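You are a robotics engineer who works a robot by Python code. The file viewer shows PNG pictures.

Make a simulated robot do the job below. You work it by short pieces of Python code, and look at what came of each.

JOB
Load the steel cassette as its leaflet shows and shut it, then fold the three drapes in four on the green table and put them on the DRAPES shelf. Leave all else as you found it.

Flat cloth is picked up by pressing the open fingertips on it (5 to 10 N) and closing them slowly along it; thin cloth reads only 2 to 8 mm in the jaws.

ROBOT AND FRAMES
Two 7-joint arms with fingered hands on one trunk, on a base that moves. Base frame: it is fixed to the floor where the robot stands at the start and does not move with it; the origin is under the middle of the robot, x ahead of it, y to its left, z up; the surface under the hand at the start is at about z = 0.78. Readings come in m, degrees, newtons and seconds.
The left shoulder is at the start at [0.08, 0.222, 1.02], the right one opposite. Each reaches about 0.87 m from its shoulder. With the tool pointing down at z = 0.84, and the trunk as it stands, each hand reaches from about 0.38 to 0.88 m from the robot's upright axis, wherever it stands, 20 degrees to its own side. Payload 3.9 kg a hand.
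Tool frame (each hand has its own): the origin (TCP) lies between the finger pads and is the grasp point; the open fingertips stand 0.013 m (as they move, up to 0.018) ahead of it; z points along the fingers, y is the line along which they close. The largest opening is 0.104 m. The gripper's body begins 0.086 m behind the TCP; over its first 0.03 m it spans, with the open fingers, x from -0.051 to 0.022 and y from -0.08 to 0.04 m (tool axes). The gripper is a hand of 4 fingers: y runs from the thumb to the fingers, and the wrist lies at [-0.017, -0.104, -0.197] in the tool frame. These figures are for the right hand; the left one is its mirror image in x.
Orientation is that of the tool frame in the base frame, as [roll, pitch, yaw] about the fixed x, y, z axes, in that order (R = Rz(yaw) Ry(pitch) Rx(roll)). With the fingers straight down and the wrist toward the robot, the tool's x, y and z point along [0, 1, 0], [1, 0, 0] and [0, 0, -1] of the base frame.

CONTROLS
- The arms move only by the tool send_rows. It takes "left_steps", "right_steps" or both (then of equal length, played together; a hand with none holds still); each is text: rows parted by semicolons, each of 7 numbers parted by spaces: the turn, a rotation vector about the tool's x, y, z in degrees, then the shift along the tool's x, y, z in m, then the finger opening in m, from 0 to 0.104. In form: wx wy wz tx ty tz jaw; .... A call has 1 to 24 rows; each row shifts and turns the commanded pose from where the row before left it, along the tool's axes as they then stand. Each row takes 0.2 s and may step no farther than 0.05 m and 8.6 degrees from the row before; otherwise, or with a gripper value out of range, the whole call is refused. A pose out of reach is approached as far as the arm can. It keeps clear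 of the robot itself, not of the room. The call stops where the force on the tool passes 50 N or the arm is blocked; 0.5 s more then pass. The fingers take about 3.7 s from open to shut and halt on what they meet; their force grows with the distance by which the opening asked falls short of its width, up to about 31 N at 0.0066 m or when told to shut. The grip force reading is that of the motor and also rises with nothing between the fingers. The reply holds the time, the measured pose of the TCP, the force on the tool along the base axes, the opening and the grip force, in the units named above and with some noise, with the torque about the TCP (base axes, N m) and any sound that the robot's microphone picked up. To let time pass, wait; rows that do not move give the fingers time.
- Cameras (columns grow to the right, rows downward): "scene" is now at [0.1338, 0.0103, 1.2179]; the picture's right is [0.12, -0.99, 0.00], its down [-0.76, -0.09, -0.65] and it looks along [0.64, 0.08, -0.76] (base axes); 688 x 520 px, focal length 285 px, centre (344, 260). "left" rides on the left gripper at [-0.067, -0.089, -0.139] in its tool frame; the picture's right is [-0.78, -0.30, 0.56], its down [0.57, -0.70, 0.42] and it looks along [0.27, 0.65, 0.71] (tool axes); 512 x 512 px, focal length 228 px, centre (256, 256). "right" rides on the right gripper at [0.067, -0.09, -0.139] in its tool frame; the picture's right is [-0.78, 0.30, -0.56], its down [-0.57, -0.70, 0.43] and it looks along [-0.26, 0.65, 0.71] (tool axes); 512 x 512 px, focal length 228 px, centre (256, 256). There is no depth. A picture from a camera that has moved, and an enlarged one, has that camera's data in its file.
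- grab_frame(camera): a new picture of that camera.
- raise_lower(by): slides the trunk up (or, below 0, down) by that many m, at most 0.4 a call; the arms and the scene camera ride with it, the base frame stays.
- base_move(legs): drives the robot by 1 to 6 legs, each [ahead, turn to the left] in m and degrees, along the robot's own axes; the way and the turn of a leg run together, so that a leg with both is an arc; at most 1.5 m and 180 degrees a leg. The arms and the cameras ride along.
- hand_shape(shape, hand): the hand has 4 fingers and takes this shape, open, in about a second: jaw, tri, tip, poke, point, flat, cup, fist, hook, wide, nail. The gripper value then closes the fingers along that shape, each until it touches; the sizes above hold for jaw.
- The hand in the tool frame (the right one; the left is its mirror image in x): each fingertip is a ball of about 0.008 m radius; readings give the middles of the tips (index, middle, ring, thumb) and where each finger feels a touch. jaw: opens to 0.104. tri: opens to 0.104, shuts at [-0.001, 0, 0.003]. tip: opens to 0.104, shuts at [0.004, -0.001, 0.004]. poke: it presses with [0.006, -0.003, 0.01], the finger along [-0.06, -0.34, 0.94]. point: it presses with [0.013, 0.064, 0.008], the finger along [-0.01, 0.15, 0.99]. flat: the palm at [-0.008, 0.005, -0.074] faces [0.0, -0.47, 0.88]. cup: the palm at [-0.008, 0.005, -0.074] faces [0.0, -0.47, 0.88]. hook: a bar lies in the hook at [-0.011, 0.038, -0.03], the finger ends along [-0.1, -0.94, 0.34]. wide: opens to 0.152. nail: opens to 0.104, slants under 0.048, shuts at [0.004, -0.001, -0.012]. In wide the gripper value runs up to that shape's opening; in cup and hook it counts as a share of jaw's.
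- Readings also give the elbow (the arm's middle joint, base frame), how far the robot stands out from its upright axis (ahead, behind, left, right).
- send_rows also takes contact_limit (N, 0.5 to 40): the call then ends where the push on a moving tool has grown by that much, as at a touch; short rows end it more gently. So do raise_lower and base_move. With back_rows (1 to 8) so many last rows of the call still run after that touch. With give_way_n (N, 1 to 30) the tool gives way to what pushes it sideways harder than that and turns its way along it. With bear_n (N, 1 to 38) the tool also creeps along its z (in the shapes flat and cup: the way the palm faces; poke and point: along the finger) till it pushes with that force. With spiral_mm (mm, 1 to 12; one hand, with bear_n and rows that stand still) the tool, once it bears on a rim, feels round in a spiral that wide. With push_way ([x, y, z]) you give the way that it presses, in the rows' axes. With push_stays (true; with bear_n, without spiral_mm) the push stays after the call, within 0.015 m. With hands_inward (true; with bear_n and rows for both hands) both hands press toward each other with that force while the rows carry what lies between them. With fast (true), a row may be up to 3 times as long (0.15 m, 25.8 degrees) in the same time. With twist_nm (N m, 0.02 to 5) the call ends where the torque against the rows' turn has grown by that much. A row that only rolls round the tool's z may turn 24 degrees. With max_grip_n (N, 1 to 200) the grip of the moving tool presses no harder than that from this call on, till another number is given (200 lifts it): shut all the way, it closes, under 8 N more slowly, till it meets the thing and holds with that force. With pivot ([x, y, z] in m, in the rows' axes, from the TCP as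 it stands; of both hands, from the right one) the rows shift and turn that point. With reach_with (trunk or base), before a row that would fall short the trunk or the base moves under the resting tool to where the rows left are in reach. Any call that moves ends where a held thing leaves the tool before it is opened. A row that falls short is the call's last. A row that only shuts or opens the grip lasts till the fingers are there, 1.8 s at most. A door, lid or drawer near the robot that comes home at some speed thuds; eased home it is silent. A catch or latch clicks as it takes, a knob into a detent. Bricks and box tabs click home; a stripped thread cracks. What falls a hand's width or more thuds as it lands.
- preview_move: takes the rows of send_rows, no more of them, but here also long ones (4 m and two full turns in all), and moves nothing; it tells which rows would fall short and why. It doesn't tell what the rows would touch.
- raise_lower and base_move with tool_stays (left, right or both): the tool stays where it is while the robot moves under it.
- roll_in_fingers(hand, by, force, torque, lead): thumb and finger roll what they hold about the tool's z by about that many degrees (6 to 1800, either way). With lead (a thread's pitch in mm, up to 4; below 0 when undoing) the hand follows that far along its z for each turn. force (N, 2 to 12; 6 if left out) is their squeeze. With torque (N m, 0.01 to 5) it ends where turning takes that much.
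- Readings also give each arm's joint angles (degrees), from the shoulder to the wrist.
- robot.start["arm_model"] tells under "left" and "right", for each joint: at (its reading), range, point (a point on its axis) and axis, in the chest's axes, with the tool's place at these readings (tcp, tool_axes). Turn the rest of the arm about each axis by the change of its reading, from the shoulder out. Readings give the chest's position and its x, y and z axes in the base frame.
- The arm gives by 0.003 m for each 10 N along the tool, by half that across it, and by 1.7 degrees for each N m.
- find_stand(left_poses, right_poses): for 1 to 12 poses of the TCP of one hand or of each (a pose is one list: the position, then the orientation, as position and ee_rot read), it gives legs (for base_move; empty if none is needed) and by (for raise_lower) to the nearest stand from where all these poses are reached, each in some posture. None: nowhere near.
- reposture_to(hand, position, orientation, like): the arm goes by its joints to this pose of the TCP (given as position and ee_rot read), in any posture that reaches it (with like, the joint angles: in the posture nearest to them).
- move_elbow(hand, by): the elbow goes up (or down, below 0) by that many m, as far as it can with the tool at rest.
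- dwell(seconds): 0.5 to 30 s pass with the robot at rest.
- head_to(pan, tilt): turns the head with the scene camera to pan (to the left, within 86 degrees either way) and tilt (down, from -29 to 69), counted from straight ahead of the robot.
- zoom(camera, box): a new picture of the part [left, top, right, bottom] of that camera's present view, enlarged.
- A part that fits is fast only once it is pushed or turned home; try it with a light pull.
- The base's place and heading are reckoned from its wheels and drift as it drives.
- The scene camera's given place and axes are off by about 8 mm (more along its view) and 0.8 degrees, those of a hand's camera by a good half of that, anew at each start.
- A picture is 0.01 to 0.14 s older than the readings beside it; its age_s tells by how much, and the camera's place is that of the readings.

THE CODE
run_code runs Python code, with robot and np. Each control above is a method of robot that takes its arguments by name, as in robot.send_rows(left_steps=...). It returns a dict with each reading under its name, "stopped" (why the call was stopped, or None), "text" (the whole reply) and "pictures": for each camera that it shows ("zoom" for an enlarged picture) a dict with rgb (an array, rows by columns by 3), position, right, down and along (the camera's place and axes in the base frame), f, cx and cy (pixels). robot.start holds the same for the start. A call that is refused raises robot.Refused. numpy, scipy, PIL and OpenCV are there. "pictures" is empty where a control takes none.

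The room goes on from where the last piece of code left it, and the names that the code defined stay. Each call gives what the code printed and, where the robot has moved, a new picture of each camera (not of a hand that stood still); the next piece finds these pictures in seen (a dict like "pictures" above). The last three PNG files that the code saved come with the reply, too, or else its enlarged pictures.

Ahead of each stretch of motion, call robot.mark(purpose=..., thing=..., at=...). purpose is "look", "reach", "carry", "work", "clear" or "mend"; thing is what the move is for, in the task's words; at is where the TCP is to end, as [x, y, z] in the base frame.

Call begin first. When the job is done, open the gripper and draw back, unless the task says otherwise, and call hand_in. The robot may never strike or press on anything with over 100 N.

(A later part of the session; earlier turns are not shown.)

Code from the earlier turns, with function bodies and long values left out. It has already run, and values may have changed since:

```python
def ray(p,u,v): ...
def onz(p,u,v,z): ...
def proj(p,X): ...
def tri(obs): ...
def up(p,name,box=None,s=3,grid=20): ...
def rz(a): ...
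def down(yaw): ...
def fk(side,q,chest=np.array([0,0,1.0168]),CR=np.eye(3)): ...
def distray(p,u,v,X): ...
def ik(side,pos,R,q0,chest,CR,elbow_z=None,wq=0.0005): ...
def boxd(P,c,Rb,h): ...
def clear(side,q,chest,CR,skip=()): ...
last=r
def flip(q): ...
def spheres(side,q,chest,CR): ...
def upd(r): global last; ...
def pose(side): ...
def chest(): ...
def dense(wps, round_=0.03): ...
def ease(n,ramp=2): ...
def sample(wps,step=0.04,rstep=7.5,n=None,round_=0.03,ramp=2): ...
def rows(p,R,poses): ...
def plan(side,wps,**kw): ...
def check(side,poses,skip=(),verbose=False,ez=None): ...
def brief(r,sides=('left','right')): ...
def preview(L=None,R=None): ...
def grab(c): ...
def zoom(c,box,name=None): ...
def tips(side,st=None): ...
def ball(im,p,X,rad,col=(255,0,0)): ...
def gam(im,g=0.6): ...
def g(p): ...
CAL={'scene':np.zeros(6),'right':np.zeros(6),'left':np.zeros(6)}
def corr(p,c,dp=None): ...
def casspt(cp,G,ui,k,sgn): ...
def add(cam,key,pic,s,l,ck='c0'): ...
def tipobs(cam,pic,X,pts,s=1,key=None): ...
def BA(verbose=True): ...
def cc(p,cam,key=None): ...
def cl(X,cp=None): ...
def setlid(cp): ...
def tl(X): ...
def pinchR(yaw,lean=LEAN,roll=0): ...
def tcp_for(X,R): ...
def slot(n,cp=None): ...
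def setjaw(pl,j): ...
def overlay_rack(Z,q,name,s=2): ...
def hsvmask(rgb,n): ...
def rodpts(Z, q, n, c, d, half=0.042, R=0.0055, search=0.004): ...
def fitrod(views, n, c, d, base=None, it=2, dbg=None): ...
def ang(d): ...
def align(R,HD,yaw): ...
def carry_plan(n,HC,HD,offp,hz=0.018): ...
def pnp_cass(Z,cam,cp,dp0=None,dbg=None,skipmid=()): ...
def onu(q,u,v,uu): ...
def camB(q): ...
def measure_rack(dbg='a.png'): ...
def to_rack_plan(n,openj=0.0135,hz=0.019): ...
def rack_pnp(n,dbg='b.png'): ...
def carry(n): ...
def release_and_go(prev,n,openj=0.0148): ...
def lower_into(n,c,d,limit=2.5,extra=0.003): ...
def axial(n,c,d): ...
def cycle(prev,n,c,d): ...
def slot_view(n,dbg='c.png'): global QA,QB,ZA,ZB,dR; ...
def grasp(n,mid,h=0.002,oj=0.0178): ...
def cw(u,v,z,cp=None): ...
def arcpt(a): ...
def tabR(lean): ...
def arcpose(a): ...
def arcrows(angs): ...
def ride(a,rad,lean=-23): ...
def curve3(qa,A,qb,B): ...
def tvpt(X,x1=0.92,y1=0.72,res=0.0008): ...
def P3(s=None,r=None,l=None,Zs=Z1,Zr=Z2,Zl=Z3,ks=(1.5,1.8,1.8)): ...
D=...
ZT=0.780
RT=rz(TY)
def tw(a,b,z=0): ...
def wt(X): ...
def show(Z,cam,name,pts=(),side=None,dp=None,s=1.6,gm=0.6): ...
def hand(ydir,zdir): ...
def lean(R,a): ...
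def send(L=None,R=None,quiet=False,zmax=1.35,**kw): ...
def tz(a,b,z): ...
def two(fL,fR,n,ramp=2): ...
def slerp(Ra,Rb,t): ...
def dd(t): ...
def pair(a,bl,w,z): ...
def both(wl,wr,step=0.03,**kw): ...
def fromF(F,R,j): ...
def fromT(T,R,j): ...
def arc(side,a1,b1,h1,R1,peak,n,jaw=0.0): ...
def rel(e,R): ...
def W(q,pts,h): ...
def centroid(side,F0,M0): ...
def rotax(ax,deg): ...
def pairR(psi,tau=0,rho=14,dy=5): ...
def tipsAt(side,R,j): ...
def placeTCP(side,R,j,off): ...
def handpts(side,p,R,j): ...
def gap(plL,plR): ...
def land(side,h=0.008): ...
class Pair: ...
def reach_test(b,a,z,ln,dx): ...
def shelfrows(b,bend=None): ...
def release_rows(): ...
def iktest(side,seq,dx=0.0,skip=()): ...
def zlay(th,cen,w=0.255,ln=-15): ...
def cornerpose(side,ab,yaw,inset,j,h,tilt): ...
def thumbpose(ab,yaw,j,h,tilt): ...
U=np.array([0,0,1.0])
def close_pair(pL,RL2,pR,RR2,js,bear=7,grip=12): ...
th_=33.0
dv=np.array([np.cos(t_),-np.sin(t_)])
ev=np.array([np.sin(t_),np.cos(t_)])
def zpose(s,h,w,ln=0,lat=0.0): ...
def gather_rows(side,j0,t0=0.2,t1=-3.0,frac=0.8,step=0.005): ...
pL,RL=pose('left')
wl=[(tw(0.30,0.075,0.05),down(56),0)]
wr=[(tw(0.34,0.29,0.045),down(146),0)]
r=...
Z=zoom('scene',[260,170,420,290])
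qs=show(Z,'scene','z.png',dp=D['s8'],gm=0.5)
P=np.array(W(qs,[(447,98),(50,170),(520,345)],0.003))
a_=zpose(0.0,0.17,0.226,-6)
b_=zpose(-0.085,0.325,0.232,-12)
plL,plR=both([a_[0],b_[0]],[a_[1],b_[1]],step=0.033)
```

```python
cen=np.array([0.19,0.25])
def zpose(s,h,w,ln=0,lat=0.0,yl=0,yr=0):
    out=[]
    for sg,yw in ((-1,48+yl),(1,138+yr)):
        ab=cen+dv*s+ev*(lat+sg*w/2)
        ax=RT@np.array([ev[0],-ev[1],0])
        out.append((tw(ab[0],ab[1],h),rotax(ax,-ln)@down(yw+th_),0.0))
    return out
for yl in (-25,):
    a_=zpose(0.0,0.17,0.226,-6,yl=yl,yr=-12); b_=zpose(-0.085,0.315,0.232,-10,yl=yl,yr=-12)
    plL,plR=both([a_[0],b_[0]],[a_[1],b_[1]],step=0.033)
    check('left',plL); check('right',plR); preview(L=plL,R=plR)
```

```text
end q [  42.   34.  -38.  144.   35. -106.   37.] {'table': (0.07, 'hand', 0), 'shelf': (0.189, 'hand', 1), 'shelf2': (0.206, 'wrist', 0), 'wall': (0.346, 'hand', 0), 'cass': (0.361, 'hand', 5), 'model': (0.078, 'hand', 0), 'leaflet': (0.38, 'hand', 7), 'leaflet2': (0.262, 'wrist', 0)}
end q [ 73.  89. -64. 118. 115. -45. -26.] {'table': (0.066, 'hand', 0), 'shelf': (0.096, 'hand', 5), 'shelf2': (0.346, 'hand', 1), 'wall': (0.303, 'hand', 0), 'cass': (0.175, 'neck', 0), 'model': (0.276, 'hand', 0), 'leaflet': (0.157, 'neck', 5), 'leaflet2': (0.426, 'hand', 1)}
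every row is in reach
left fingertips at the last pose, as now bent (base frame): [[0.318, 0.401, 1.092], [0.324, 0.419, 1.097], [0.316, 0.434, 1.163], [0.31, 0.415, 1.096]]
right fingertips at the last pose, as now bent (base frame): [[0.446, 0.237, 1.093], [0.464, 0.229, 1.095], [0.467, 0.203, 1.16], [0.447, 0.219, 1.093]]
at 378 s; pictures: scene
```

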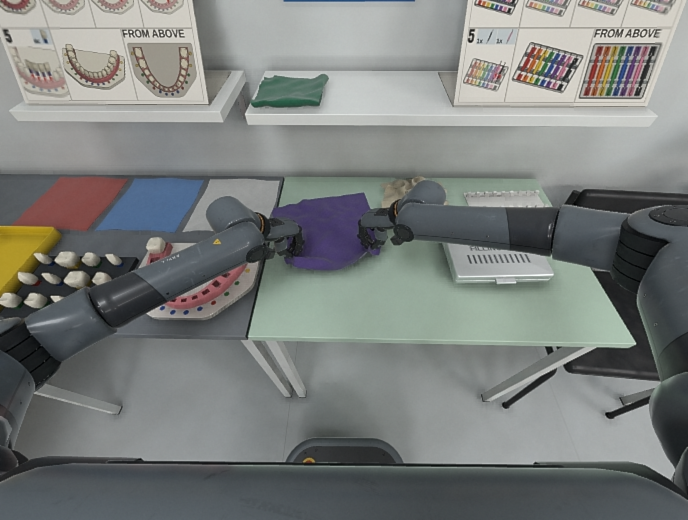

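```python
robot.mark(purpose='work',thing='purple drape',at=list(b_[1][0]))
r=send(L=plL,R=plR)
Z=zoom('scene',[260,140,500,340]); qs=show(Z,'scene','z.png',dp=D['s8'],gm=0.5)
```

```text
t=381.6 stop=None
 left p=[0.3136, 0.4128, 1.0958] rot=[176.5, -9.2, 56.2] F=[-0.1, -0.7, -0.6] M=[-0.03, -0.15, 0.03] open=0.0076 grip=12.4 q=[40.4, 31.6, -37.1, 143.8, 34.1, -107.6, 35.7] elbow=[0.1482, 0.7128, 1.044]
 right p=[0.4501, 0.225, 1.0957] rot=[171.6, 5.2, 158.4] F=[-0.4, 0.9, -0.1] M=[0.0, 0.05, 0.0] open=0.0068 grip=11.9 q=[74.4, 88.9, -64.9, 118.4, 115.9, -44.7, -26.3] elbow=[0.1148, -0.102, 1.2912]
  | left joints allow a turn about the tool's z of: [230.0, -20.0]
  | right joints allow a turn about the tool's z of: [170.0, -170.0]
at 382 s; pictures: scene, right, left, z.png
```

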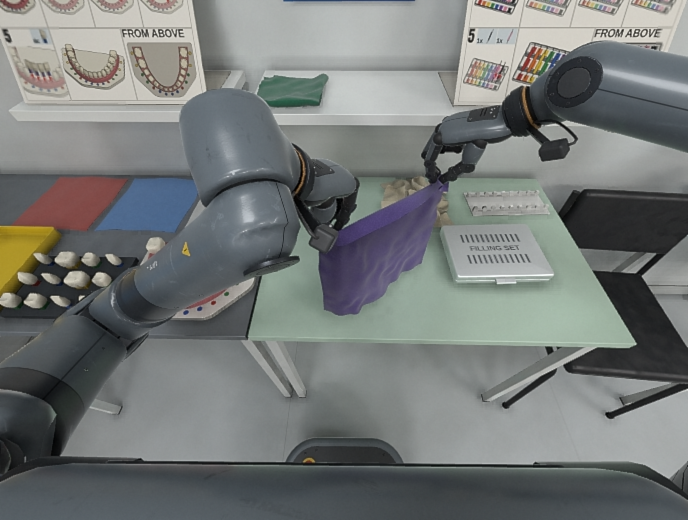

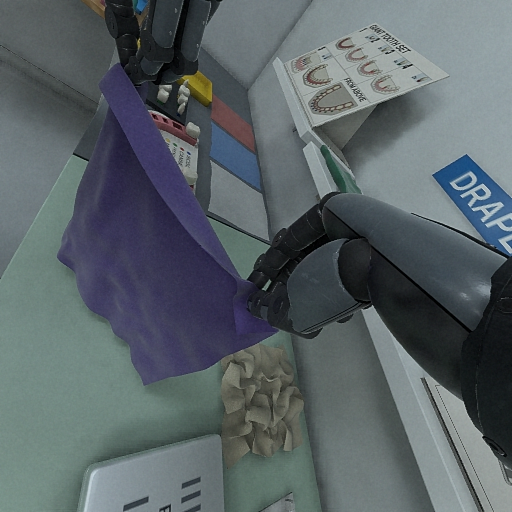

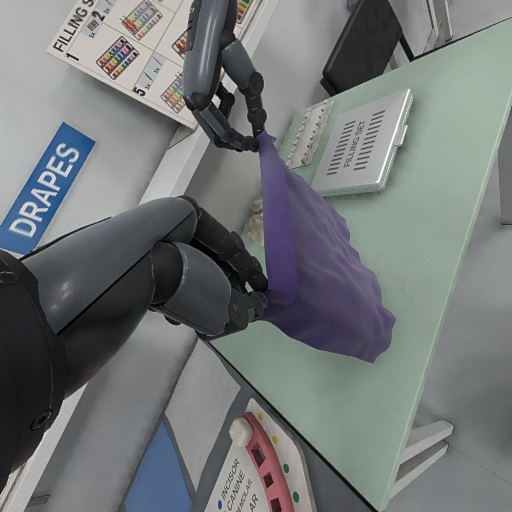

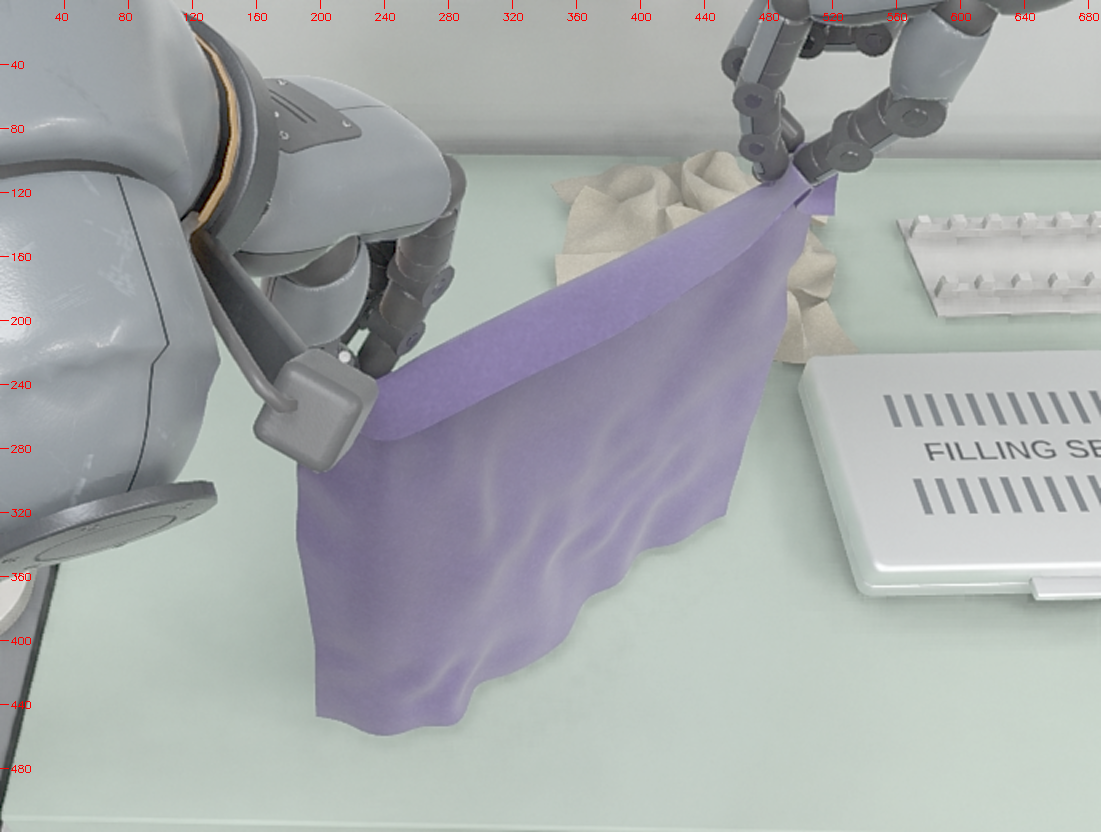

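```python
Zs=grab('scene'); Zr=grab('right'); Zl=grab('left')
Z=zoom('scene',[300,230,440,336]); qs=show(Z,'scene','z.png',dp=D['s8'],gm=0.5)
Z=zoom('right',[20,200,220,400]); qr=show(Z,'right','z2.png',gm=0.45)
Z=zoom('left',[220,110,440,380]); ql=show(Z,'left','z3.png',gm=0.45)
```

```text
at 383 s; pictures: z.png, z2.png, z3.png
```

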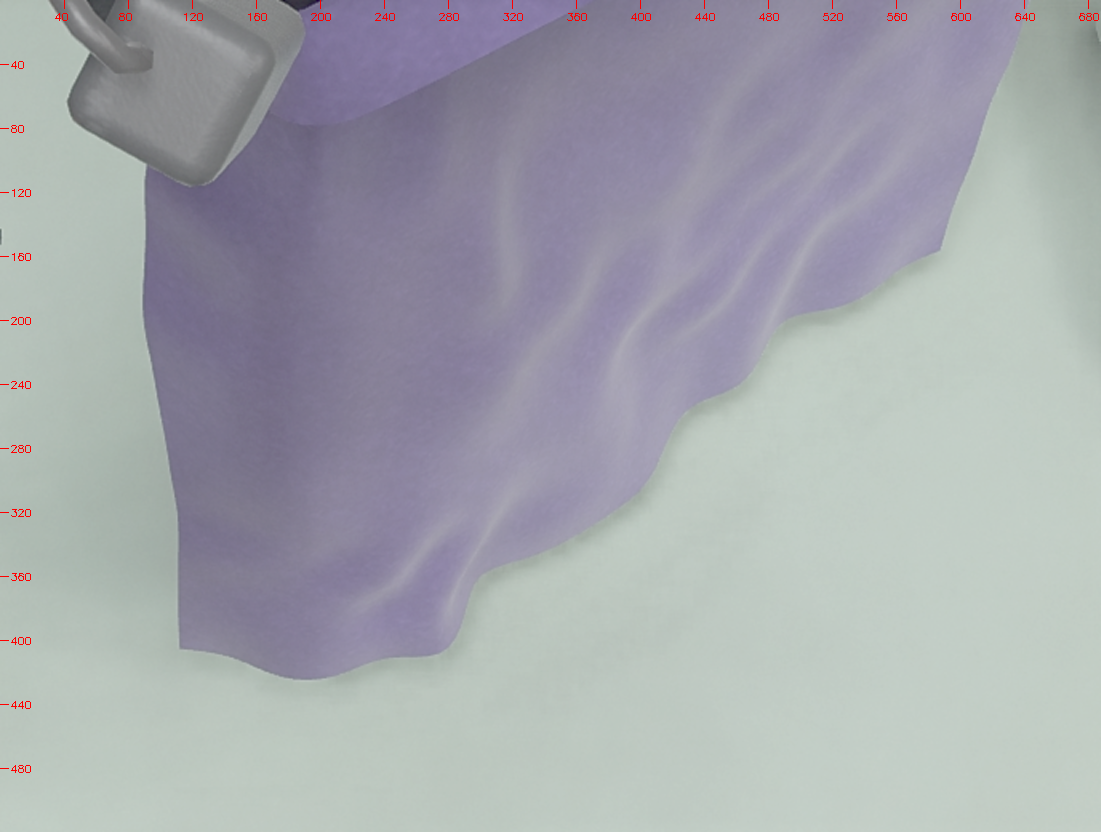

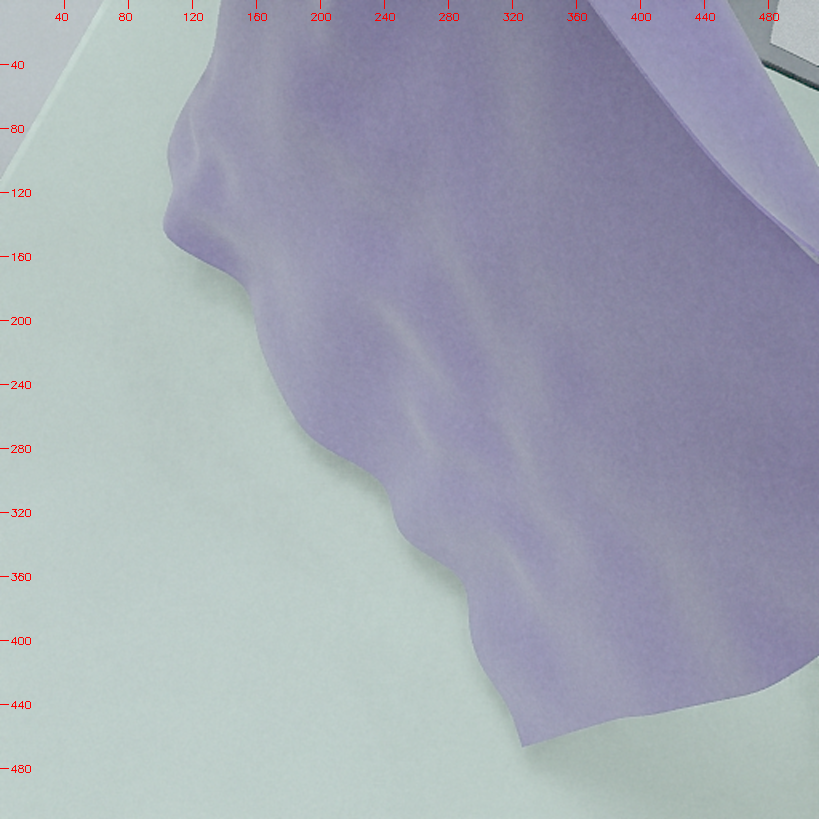

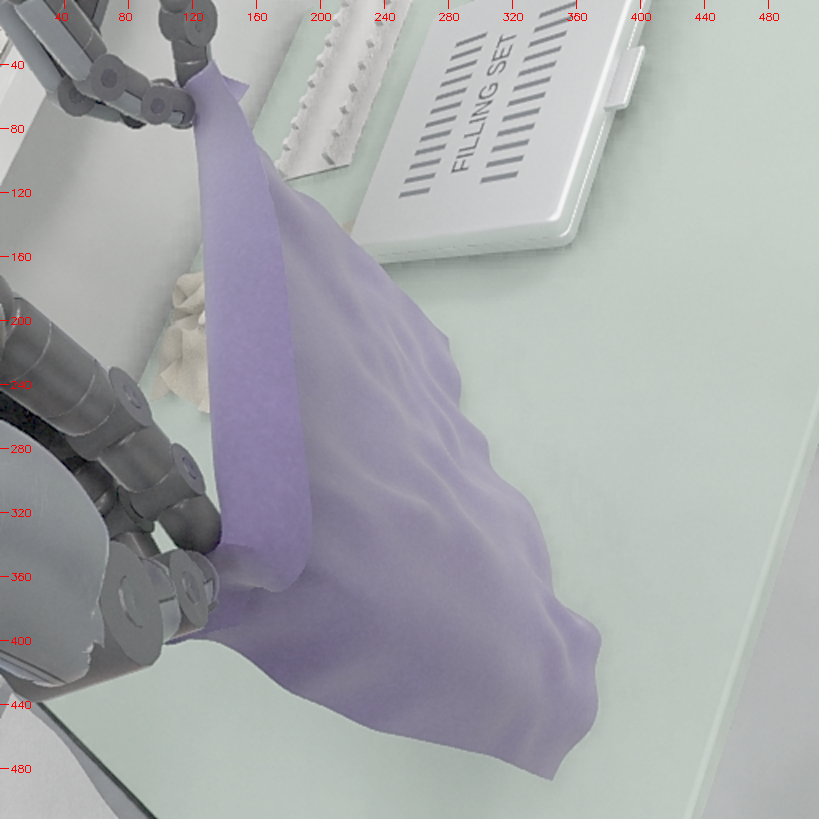

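```python
def se(X):
    v=wt(X); d=v[:2]-cen; return np.array([d@dv,d@ev,v[2]]).round(3)
for o in ([(qs,112,405),(ql,345,487)],[(qs,587,156),(qr,326,466)],[(qs,587,156),(ql,279,209)],[(qs,281,403),(qr,103,145),(ql,375,396)]):
    X,e=tri(o); print(wt(X).round(3),se(X),e)
print(se(pose('left')[0]),se(pose('right')[0]))
```

```text
[0.047 0.171 0.039] [-0.077 -0.144  0.039] [0.0015, 0.0015]
[0.204 0.42  0.029] [-0.081  0.15   0.029] [0.001, 0.001]
[0.22  0.428 0.005] [-0.072  0.165  0.005] [0.001, 0.001]
[0.05  0.25  0.033] [-0.118 -0.076  0.033] [0.0033, 0.0016, 0.0037]
[-0.086 -0.116  0.316] [-0.086  0.116  0.316]
at 383 s; pictures: none, as the robot has not moved
```

```python
def zrows(seq,step=0.025,round_=0.02):
    ws=[zpose(*x[:4],**(x[4] if len(x)>4 else {})) for x in seq]
    return both([w[0] for w in ws],[w[1] for w in ws],step=step,round_=round_)
K=dict(yl=-25,yr=-12)
plL,plR=zrows([(-0.074,0.29,0.232,-10,K),(-0.03,0.25,0.232,-10,K),(0.03,0.19,0.232,-12,dict(yl=-20,yr=-12)),(0.075,0.138,0.232,-14,dict(yl=-15,yr=-12))])
print(len(plL)); w1=check('left',plL); w2=check('right',plR); assert w2['shelf'][0]>0.03
robot.mark(purpose='work',thing='purple drape',at=list(plR[-1][0]))
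r=send(L=plL,R=plR)
Z=zoom('scene',[280,190,460,330]); qs=show(Z,'scene','z.png',dp=D['s8'],gm=0.5)
```

```text
12
end q [ 22.  39. -40. 118.  15. -70.  27.] {'table': (0.156, 'hand', 11), 'shelf': (0.172, 'hand', 11), 'shelf2': (0.219, 'hand', 11), 'wall': (0.371, 'hand', 11), 'cass': (0.383, 'hand', 9), 'model': (0.153, 'hand', 11), 'leaflet': (0.377, 'hand', 5), 'leaflet2': (0.295, 'hand', 11)}
end q [ 67.  50. -73.  81. 104. -33. -38.] {'table': (0.156, 'hand', 11), 'shelf': (0.063, 'hand', 9), 'shelf2': (0.317, 'hand', 11), 'wall': (0.249, 'hand', 11), 'cass': (0.214, 'neck', 11), 'model': (0.315, 'hand', 11), 'leaflet': (0.118, 'wrist', 11), 'leaflet2': (0.395, 'hand', 11)}
t=385.8 stop=None
 left p=[0.4444, 0.508, 0.9184] rot=[172.7, -12.3, 66.8] F=[-0.7, -0.3, -0.7] M=[0.01, -0.16, 0.04] open=0.0076 grip=12.4 q=[22.0, 39.1, -40.0, 118.6, 14.8, -69.8, 26.7] elbow=[0.0612, 0.757, 1.007]
 right p=[0.5812, 0.3198, 0.918] rot=[168.1, 7.8, 158.2] F=[0.0, 0.5, 0.0] M=[-0.03, 0.03, -0.02] open=0.0068 grip=11.8 q=[66.6, 50.2, -71.9, 80.9, 103.3, -32.8, -37.7] elbow=[0.2321, 0.0091, 1.177]
  | left joints allow a turn about the tool's z of: [220.0, -100.0]
  | right joints allow a turn about the tool's z of: [0.0, -50.0]
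at 386 s; pictures: scene, right, left, z.png
```

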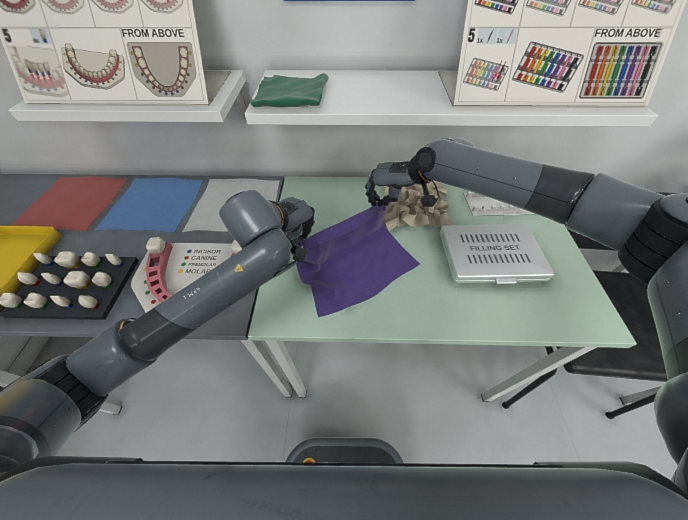

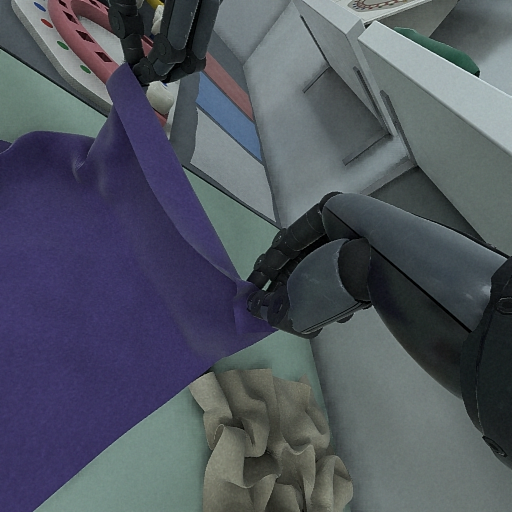

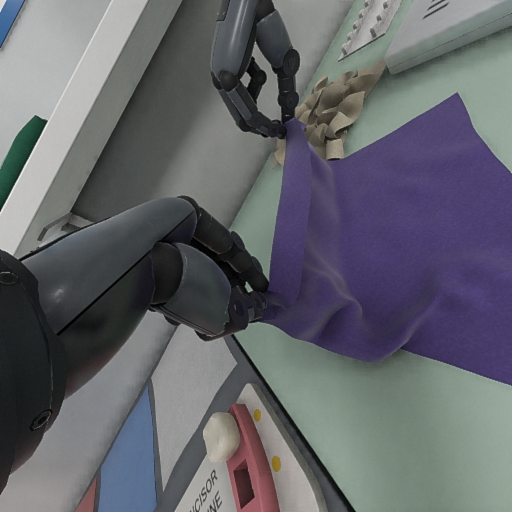

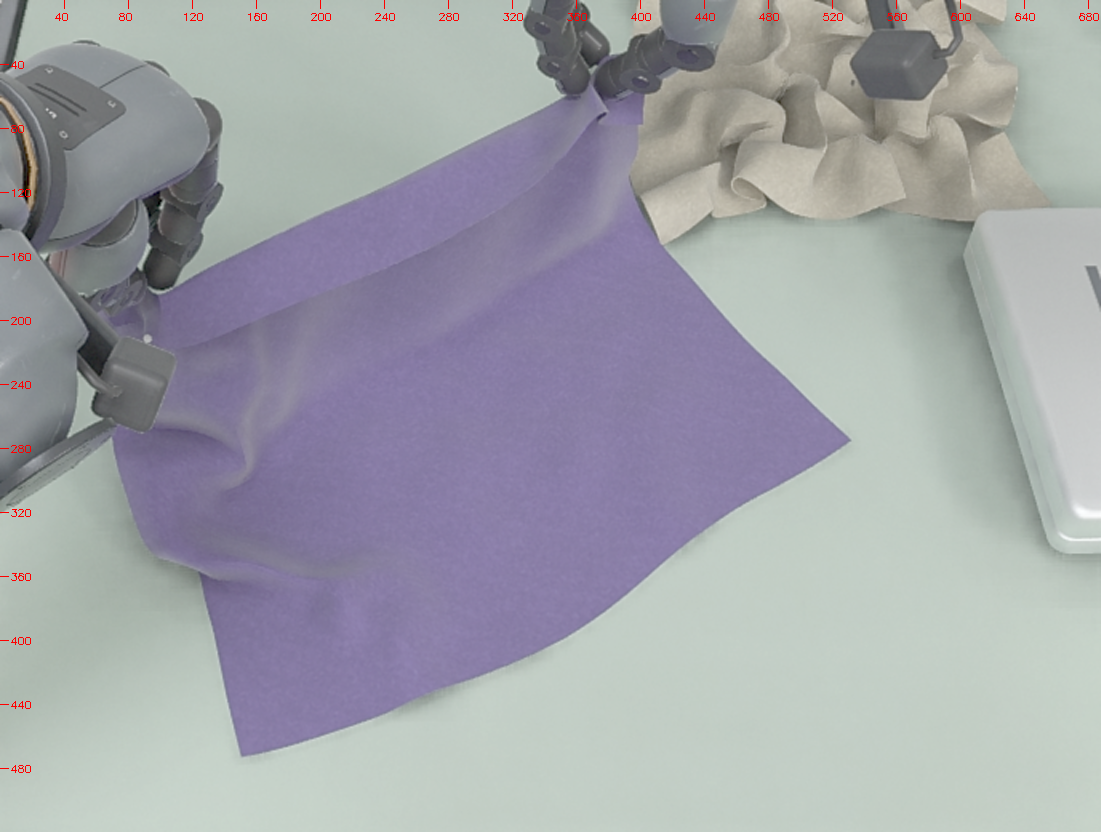

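```python
for uv,h in [((151,472),0.002),((531,274),0.002),((330,408),0.002),((125,358),0.004),((415,152),0.004),((97,345),0.02)]:
    print(uv,se(onz(qs,*uv,ZT+h)))
qL=corr(seen['left'],CAL['left']); qR=corr(seen['right'],CAL['right'])
print(se(onz(qL,457,93,ZT-0.002)),se(onz(qL,405,350,ZT)),se(onz(qL,511,385,ZT-0.002)),se(onz(qR,38,511,ZT+0.003)),se(onz(qR,205,374,ZT+0.004)))
print(se(pose('left')[0]),se(pose('right')[0]))
X,e=tri([(qs,97,345),(qL,378,362)]); print(se(X),e)
```

```text
(151, 472) [-0.066 -0.152  0.002]
(531, 274) [-0.076  0.165  0.002]
(330, 408) [-0.089 -0.026  0.002]
(125, 358) [ 0.02  -0.125  0.004]
(415, 152) [0.067 0.167 0.004]
(97, 345) [ 0.03 -0.14  0.02]
[-0.074  0.159 -0.002] [ 0.018 -0.132  0.   ] [-0.044 -0.151 -0.002] [-0.048  0.164  0.003] [0.093 0.165 0.004]
[ 0.076 -0.117  0.138] [0.076 0.116 0.138]
[ 0.036 -0.142  0.013] [0.0036, 0.0036]
at 386 s; pictures: none, as the robot has not moved
```

```python
def zp2(sl,el,hl,sr,er,hr,ln,yl,yr):
    ax=RT@np.array([ev[0],-ev[1],0]); out=[]
    for s,e,h,yw in ((sl,el,hl,48+yl),(sr,er,hr,138+yr)):
        ab=cen+dv*s+ev*e; out.append((tw(ab[0],ab[1],h),rotax(ax,-ln)@down(yw+th_),0.0))
    return out
ws=[zp2(0.07,-0.118,0.150,0.065,0.117,0.143,-12,-15,-12),zp2(0.02,-0.116,0.118,0.012,0.119,0.112,-8,-12,-8),zp2(-0.028,-0.113,0.066,-0.038,0.122,0.064,-2,-6,-4),zp2(-0.035,-0.112,0.04,-0.045,0.123,0.042,0,-4,-2)]
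plL,plR=both([w[0] for w in ws],[w[1] for w in ws],step=0.022,round_=0.02)
print(len(plL)); w1=check('left',plL); w2=check('right',plR); assert w2['shelf'][0]>0.03
robot.mark(purpose='work',thing='purple drape',at=list(plR[-1][0]))
r=send(L=plL,R=plR)
Z=zoom('scene',[280,200,460,340]); qs=show(Z,'scene','z.png',dp=D['s8'],gm=0.5)
Z=zoom('right',[80,150,380,450]); qr=show(Z,'right','z2.png',gm=0.45)
Z=zoom('left',[140,150,440,450]); ql=show(Z,'left','z3.png',gm=0.45)
```

```text
10
end q [ 11.  29. -49. 117.   3. -72.  44.] {'table': (0.054, 'hand', 9), 'shelf': (0.171, 'hand', 0), 'shelf2': (0.218, 'hand', 0), 'wall': (0.373, 'hand', 0), 'cass': (0.31, 'hand', 9), 'model': (0.148, 'fore', 9), 'leaflet': (0.393, 'hand', 0), 'leaflet2': (0.293, 'hand', 0)}
end q [ 59.  56. -74.  85. 109. -44. -50.] {'table': (0.056, 'hand', 9), 'shelf': (0.067, 'hand', 0), 'shelf2': (0.32, 'hand', 0), 'wall': (0.252, 'hand', 0), 'cass': (0.112, 'hand', 9), 'model': (0.318, 'hand', 0), 'leaflet': (0.119, 'wrist', 0), 'leaflet2': (0.398, 'hand', 0)}
t=388.4 stop=None
 left p=[0.3571, 0.439, 0.8203] rot=[180.0, 0.0, 76.9] F=[-0.4, -0.2, -0.5] M=[-0.03, -0.13, 0.02] open=0.0076 grip=12.1 q=[10.6, 29.1, -48.7, 116.7, 2.3, -71.7, 43.5] elbow=[0.0081, 0.713, 0.9609]
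 right p=[0.4882, 0.2431, 0.8219] rot=[-180.0, 0.3, 169.0] F=[0.0, 0.4, 0.0] M=[-0.02, 0.03, 0.01] open=0.0068 grip=11.6 q=[59.6, 56.3, -75.4, 85.6, 109.0, -42.7, -50.3] elbow=[0.2061, -0.0248, 1.1619]
  | left joints allow a turn about the tool's z of: [240.0, -80.0]
  | right joints allow a turn about the tool's z of: [20.0, -70.0]
at 388 s; pictures: scene, right, left, z.png, z2.png, z3.png
```

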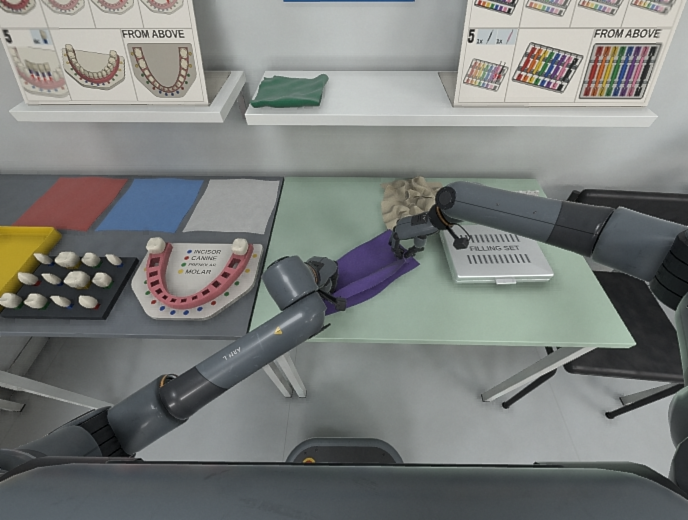

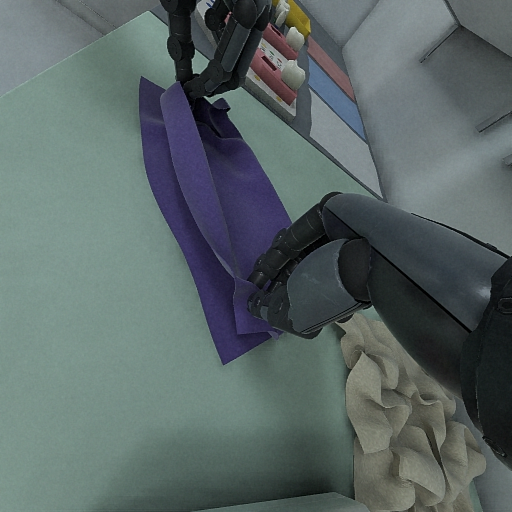

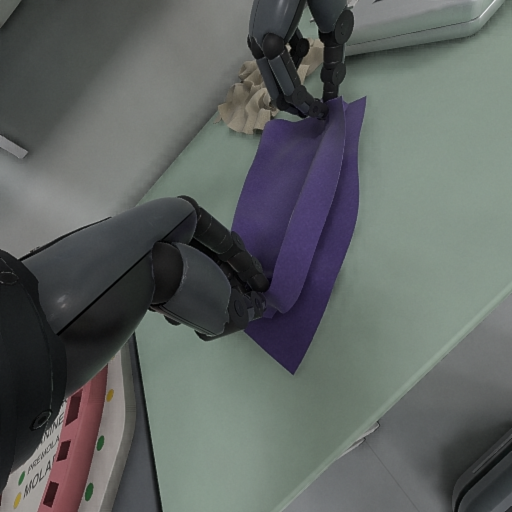

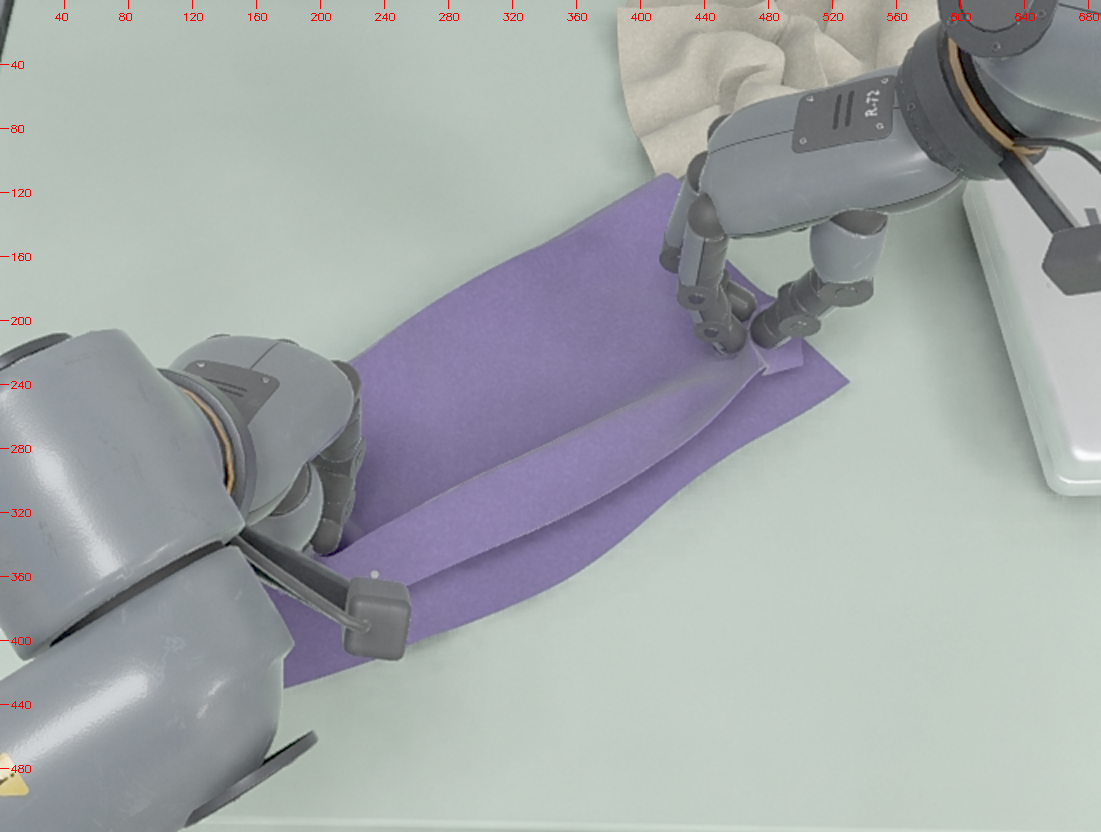

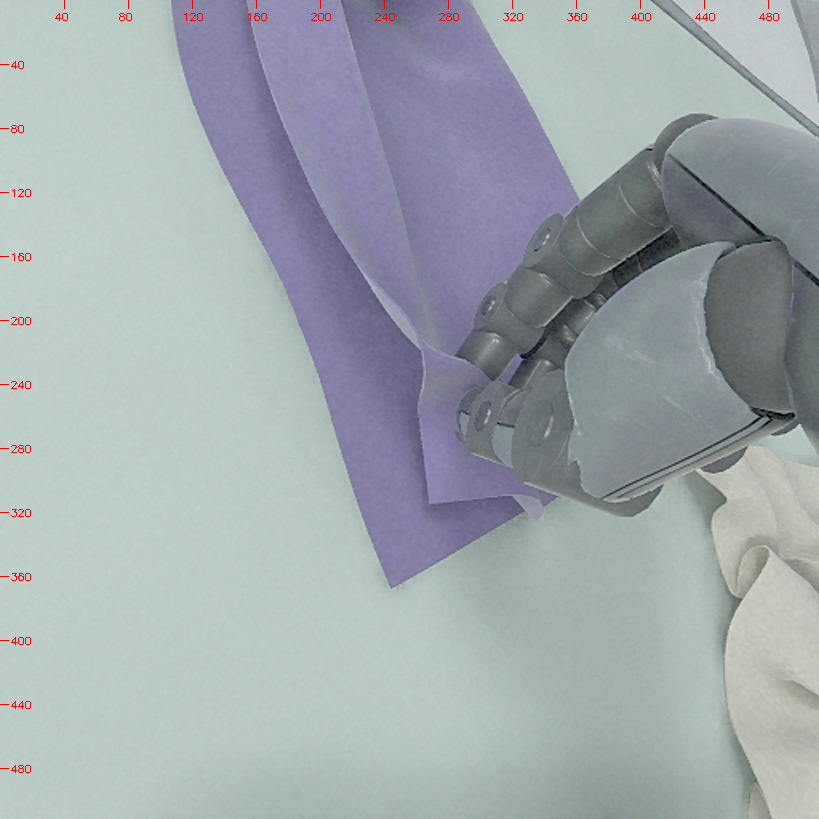

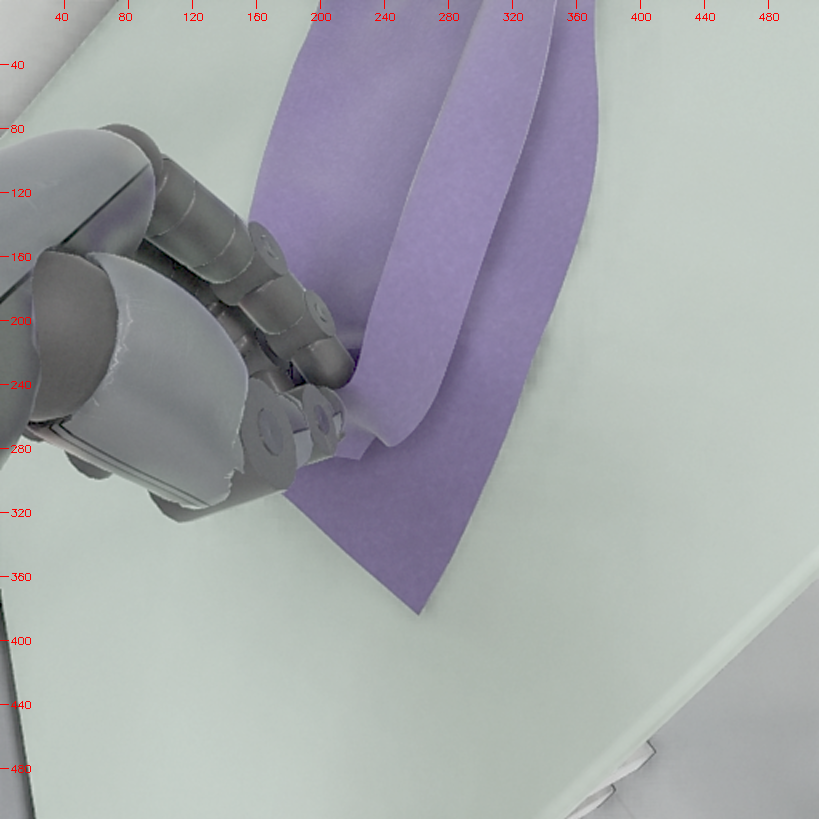

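```python
import inspect
Zs=zoom('scene',[194,180,494,420]); qs=show(Zs,'scene','s.png',dp=D['s8'])
Zl=grab('left'); ql=show(Zl,'left','l.png',side='left')
Zr=grab('right'); qr=show(Zr,'right','r.png',side='right')
print(se(pose('left')[0]),se(pose('right')[0]))
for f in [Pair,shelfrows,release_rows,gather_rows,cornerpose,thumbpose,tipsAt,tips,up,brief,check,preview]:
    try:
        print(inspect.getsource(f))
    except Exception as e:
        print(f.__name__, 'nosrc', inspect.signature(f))
```

```text
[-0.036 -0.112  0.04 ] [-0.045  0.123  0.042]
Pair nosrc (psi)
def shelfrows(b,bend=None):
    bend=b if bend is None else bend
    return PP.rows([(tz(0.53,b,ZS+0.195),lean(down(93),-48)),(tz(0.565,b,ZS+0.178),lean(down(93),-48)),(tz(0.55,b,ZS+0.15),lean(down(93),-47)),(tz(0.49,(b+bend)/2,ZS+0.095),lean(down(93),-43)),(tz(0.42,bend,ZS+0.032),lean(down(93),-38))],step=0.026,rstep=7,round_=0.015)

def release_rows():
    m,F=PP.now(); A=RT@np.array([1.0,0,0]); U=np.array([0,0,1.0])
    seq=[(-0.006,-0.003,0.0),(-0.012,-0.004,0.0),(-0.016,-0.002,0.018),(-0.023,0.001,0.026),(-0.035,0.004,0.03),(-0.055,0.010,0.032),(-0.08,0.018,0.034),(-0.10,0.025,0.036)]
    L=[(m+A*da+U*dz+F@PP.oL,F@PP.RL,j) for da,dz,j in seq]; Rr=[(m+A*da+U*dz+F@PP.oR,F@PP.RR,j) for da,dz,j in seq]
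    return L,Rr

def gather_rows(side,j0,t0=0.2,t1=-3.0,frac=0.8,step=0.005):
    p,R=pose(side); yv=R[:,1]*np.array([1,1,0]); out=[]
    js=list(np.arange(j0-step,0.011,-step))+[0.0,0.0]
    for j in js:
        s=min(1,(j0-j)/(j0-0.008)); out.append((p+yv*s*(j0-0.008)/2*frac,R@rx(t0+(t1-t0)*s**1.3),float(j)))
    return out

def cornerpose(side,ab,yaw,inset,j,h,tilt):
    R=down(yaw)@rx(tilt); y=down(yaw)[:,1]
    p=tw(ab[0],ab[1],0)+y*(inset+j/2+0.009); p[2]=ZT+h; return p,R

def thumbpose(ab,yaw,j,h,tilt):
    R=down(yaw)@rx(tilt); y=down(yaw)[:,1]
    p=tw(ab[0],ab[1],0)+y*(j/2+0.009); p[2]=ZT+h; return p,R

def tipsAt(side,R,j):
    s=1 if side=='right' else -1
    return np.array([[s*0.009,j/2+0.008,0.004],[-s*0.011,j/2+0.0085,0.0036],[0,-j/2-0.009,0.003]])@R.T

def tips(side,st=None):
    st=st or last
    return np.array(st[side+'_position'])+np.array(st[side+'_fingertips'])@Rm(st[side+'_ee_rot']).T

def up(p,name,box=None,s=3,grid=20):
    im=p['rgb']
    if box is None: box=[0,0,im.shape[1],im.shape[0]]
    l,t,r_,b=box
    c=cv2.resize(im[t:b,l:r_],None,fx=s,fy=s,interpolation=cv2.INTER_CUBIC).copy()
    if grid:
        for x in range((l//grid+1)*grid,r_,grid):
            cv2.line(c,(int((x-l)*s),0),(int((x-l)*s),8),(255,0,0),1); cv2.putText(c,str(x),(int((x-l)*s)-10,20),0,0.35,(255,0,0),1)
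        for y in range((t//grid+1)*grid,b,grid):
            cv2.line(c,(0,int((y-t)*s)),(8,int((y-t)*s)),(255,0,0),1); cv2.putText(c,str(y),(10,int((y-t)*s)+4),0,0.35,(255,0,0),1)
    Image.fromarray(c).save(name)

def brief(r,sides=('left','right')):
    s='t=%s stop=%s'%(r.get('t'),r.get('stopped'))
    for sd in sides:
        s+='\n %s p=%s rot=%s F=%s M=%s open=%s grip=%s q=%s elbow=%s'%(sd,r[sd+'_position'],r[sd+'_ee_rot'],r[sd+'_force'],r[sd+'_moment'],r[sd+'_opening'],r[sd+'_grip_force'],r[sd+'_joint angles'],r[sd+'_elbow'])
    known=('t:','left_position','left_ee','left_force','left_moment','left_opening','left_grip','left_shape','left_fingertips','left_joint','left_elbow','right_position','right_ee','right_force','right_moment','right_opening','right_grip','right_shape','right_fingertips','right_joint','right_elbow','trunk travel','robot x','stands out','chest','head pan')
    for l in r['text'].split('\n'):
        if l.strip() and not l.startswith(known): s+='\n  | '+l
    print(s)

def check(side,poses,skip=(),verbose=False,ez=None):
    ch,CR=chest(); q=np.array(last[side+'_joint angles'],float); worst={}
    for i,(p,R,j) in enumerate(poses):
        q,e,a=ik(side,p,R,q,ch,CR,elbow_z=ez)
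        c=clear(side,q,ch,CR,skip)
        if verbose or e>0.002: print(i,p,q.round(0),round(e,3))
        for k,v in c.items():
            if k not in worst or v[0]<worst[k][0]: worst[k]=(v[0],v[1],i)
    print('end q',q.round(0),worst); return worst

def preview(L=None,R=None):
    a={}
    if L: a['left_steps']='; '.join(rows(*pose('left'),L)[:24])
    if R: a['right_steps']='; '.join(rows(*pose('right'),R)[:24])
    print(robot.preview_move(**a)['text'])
at 388 s; pictures: s.png, l.png, r.png
```

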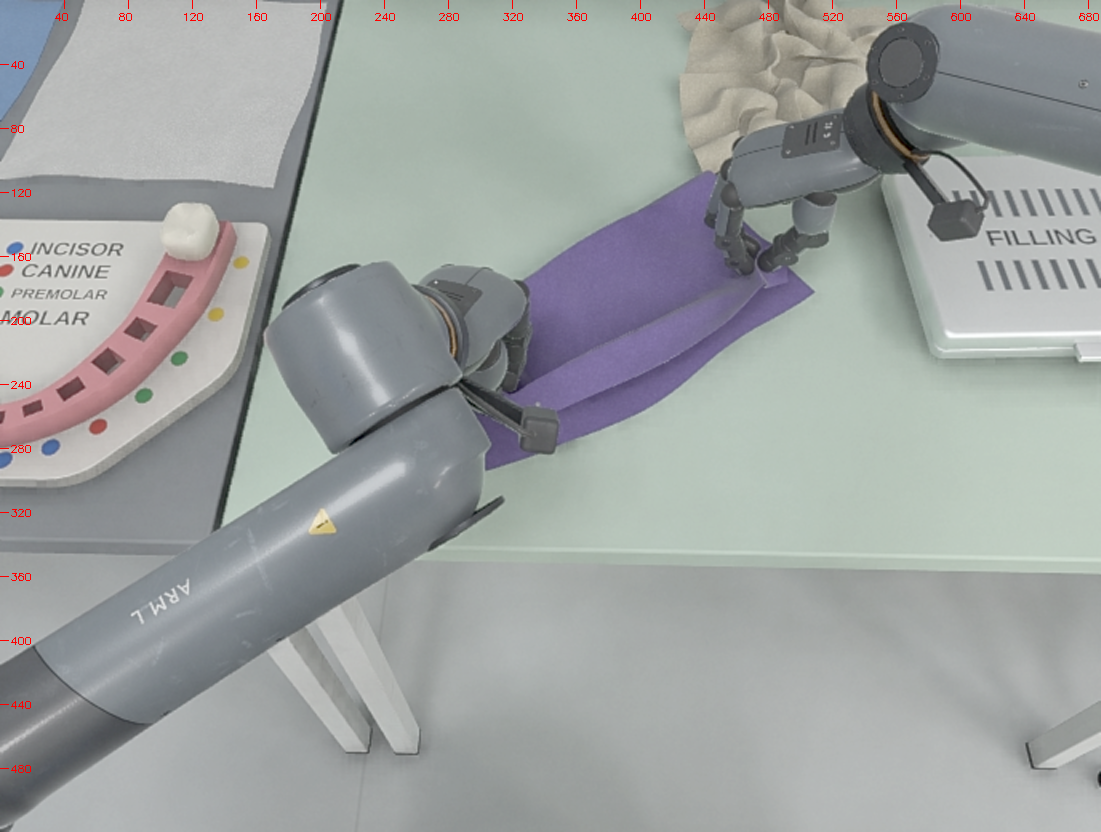

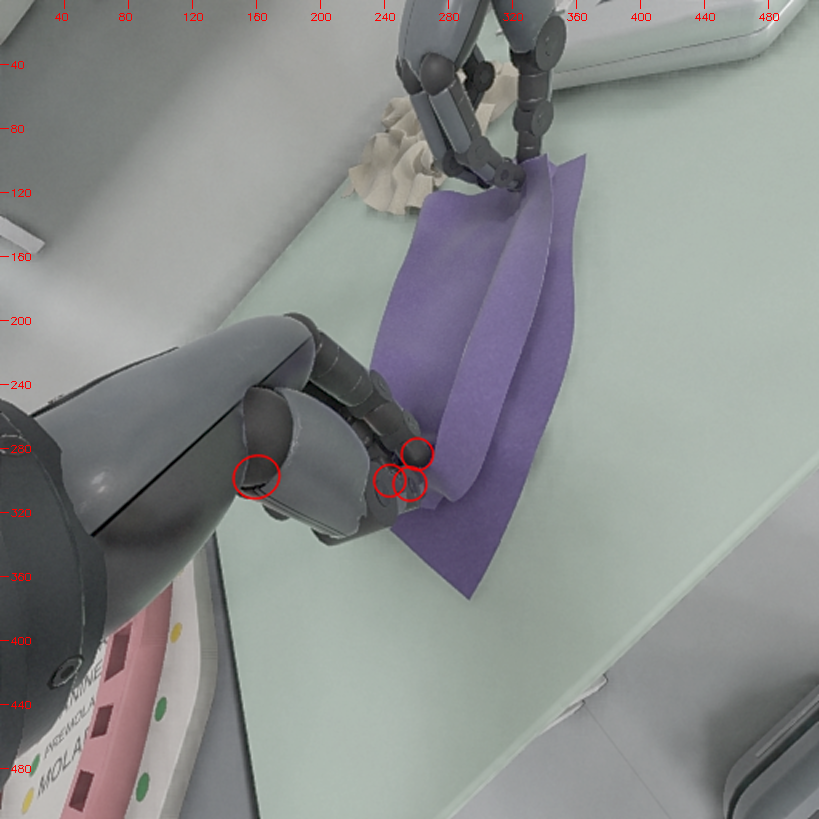

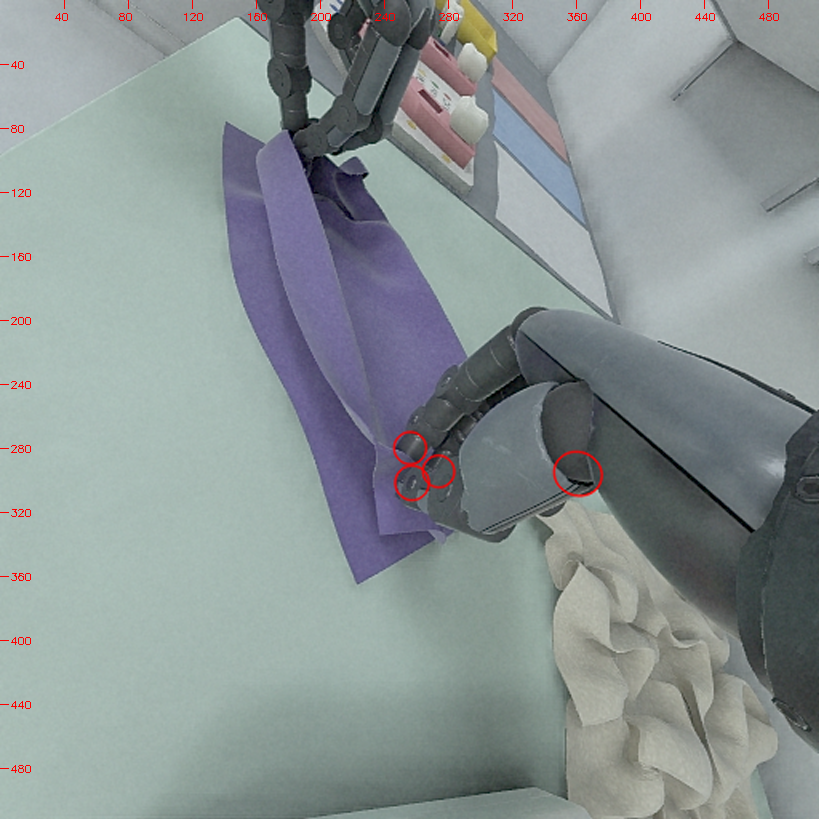

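```python
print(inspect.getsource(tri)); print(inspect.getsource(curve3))
def tri2(obs):
    A=np.zeros((3,3)); b=np.zeros(3)
    for q,uv in obs:
        d=ray(q,*uv); d=d/np.linalg.norm(d); P=np.eye(3)-np.outer(d,d); A+=P; b+=P@np.array(q['position'])
    X=np.linalg.solve(A,b); return X,[ (proj(q,X)-np.array(uv)).round(1) for q,uv in obs]
X,e=tri2([(qs,(493,177)),(ql,(340,96)),(qr,(237,334))]); print('upper right corner',se(X),e)
X,e=tri2([(qs,(508,182)),(ql,(366,96)),(qr,(223,365))]); print('lower right corner',se(X),e)
X,e=tri2([(ql,(293,374)),(qr,(141,76))]); print('lower left corner',se(X),e)
for h in (0.02,0.03,0.04):
    print(h,'scene',[se(onz(qs,*uv,ZT+h)) for uv in [(350,254),(400,233),(440,214),(470,188)]])
    print(h,'left',[se(onz(ql,*uv,ZT+h)) for uv in [(295,300),(318,230),(338,170),(345,125)]])
    print(h,'right',[se(onz(qr,*uv,ZT+h)) for uv in [(160,100),(168,150),(190,215),(225,268)]])
```

```text
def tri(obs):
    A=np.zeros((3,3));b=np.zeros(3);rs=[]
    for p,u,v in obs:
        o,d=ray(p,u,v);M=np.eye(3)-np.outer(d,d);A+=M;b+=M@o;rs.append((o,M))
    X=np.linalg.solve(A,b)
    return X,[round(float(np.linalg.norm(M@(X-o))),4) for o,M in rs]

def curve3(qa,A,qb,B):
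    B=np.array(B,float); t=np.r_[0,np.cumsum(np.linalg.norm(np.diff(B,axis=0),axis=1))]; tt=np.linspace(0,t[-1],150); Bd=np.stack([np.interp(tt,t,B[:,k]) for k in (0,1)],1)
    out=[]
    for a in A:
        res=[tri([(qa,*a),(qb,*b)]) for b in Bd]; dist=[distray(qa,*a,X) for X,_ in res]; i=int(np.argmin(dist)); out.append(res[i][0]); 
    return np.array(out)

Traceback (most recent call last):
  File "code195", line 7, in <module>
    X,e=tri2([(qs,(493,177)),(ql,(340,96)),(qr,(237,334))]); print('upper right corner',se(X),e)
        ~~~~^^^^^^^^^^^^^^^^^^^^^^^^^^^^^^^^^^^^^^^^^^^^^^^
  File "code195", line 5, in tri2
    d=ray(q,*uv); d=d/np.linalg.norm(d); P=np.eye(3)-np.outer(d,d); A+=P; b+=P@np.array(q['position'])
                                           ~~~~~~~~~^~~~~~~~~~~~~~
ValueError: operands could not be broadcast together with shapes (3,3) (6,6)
at 388 s; pictures: none, as the robot has not moved
```

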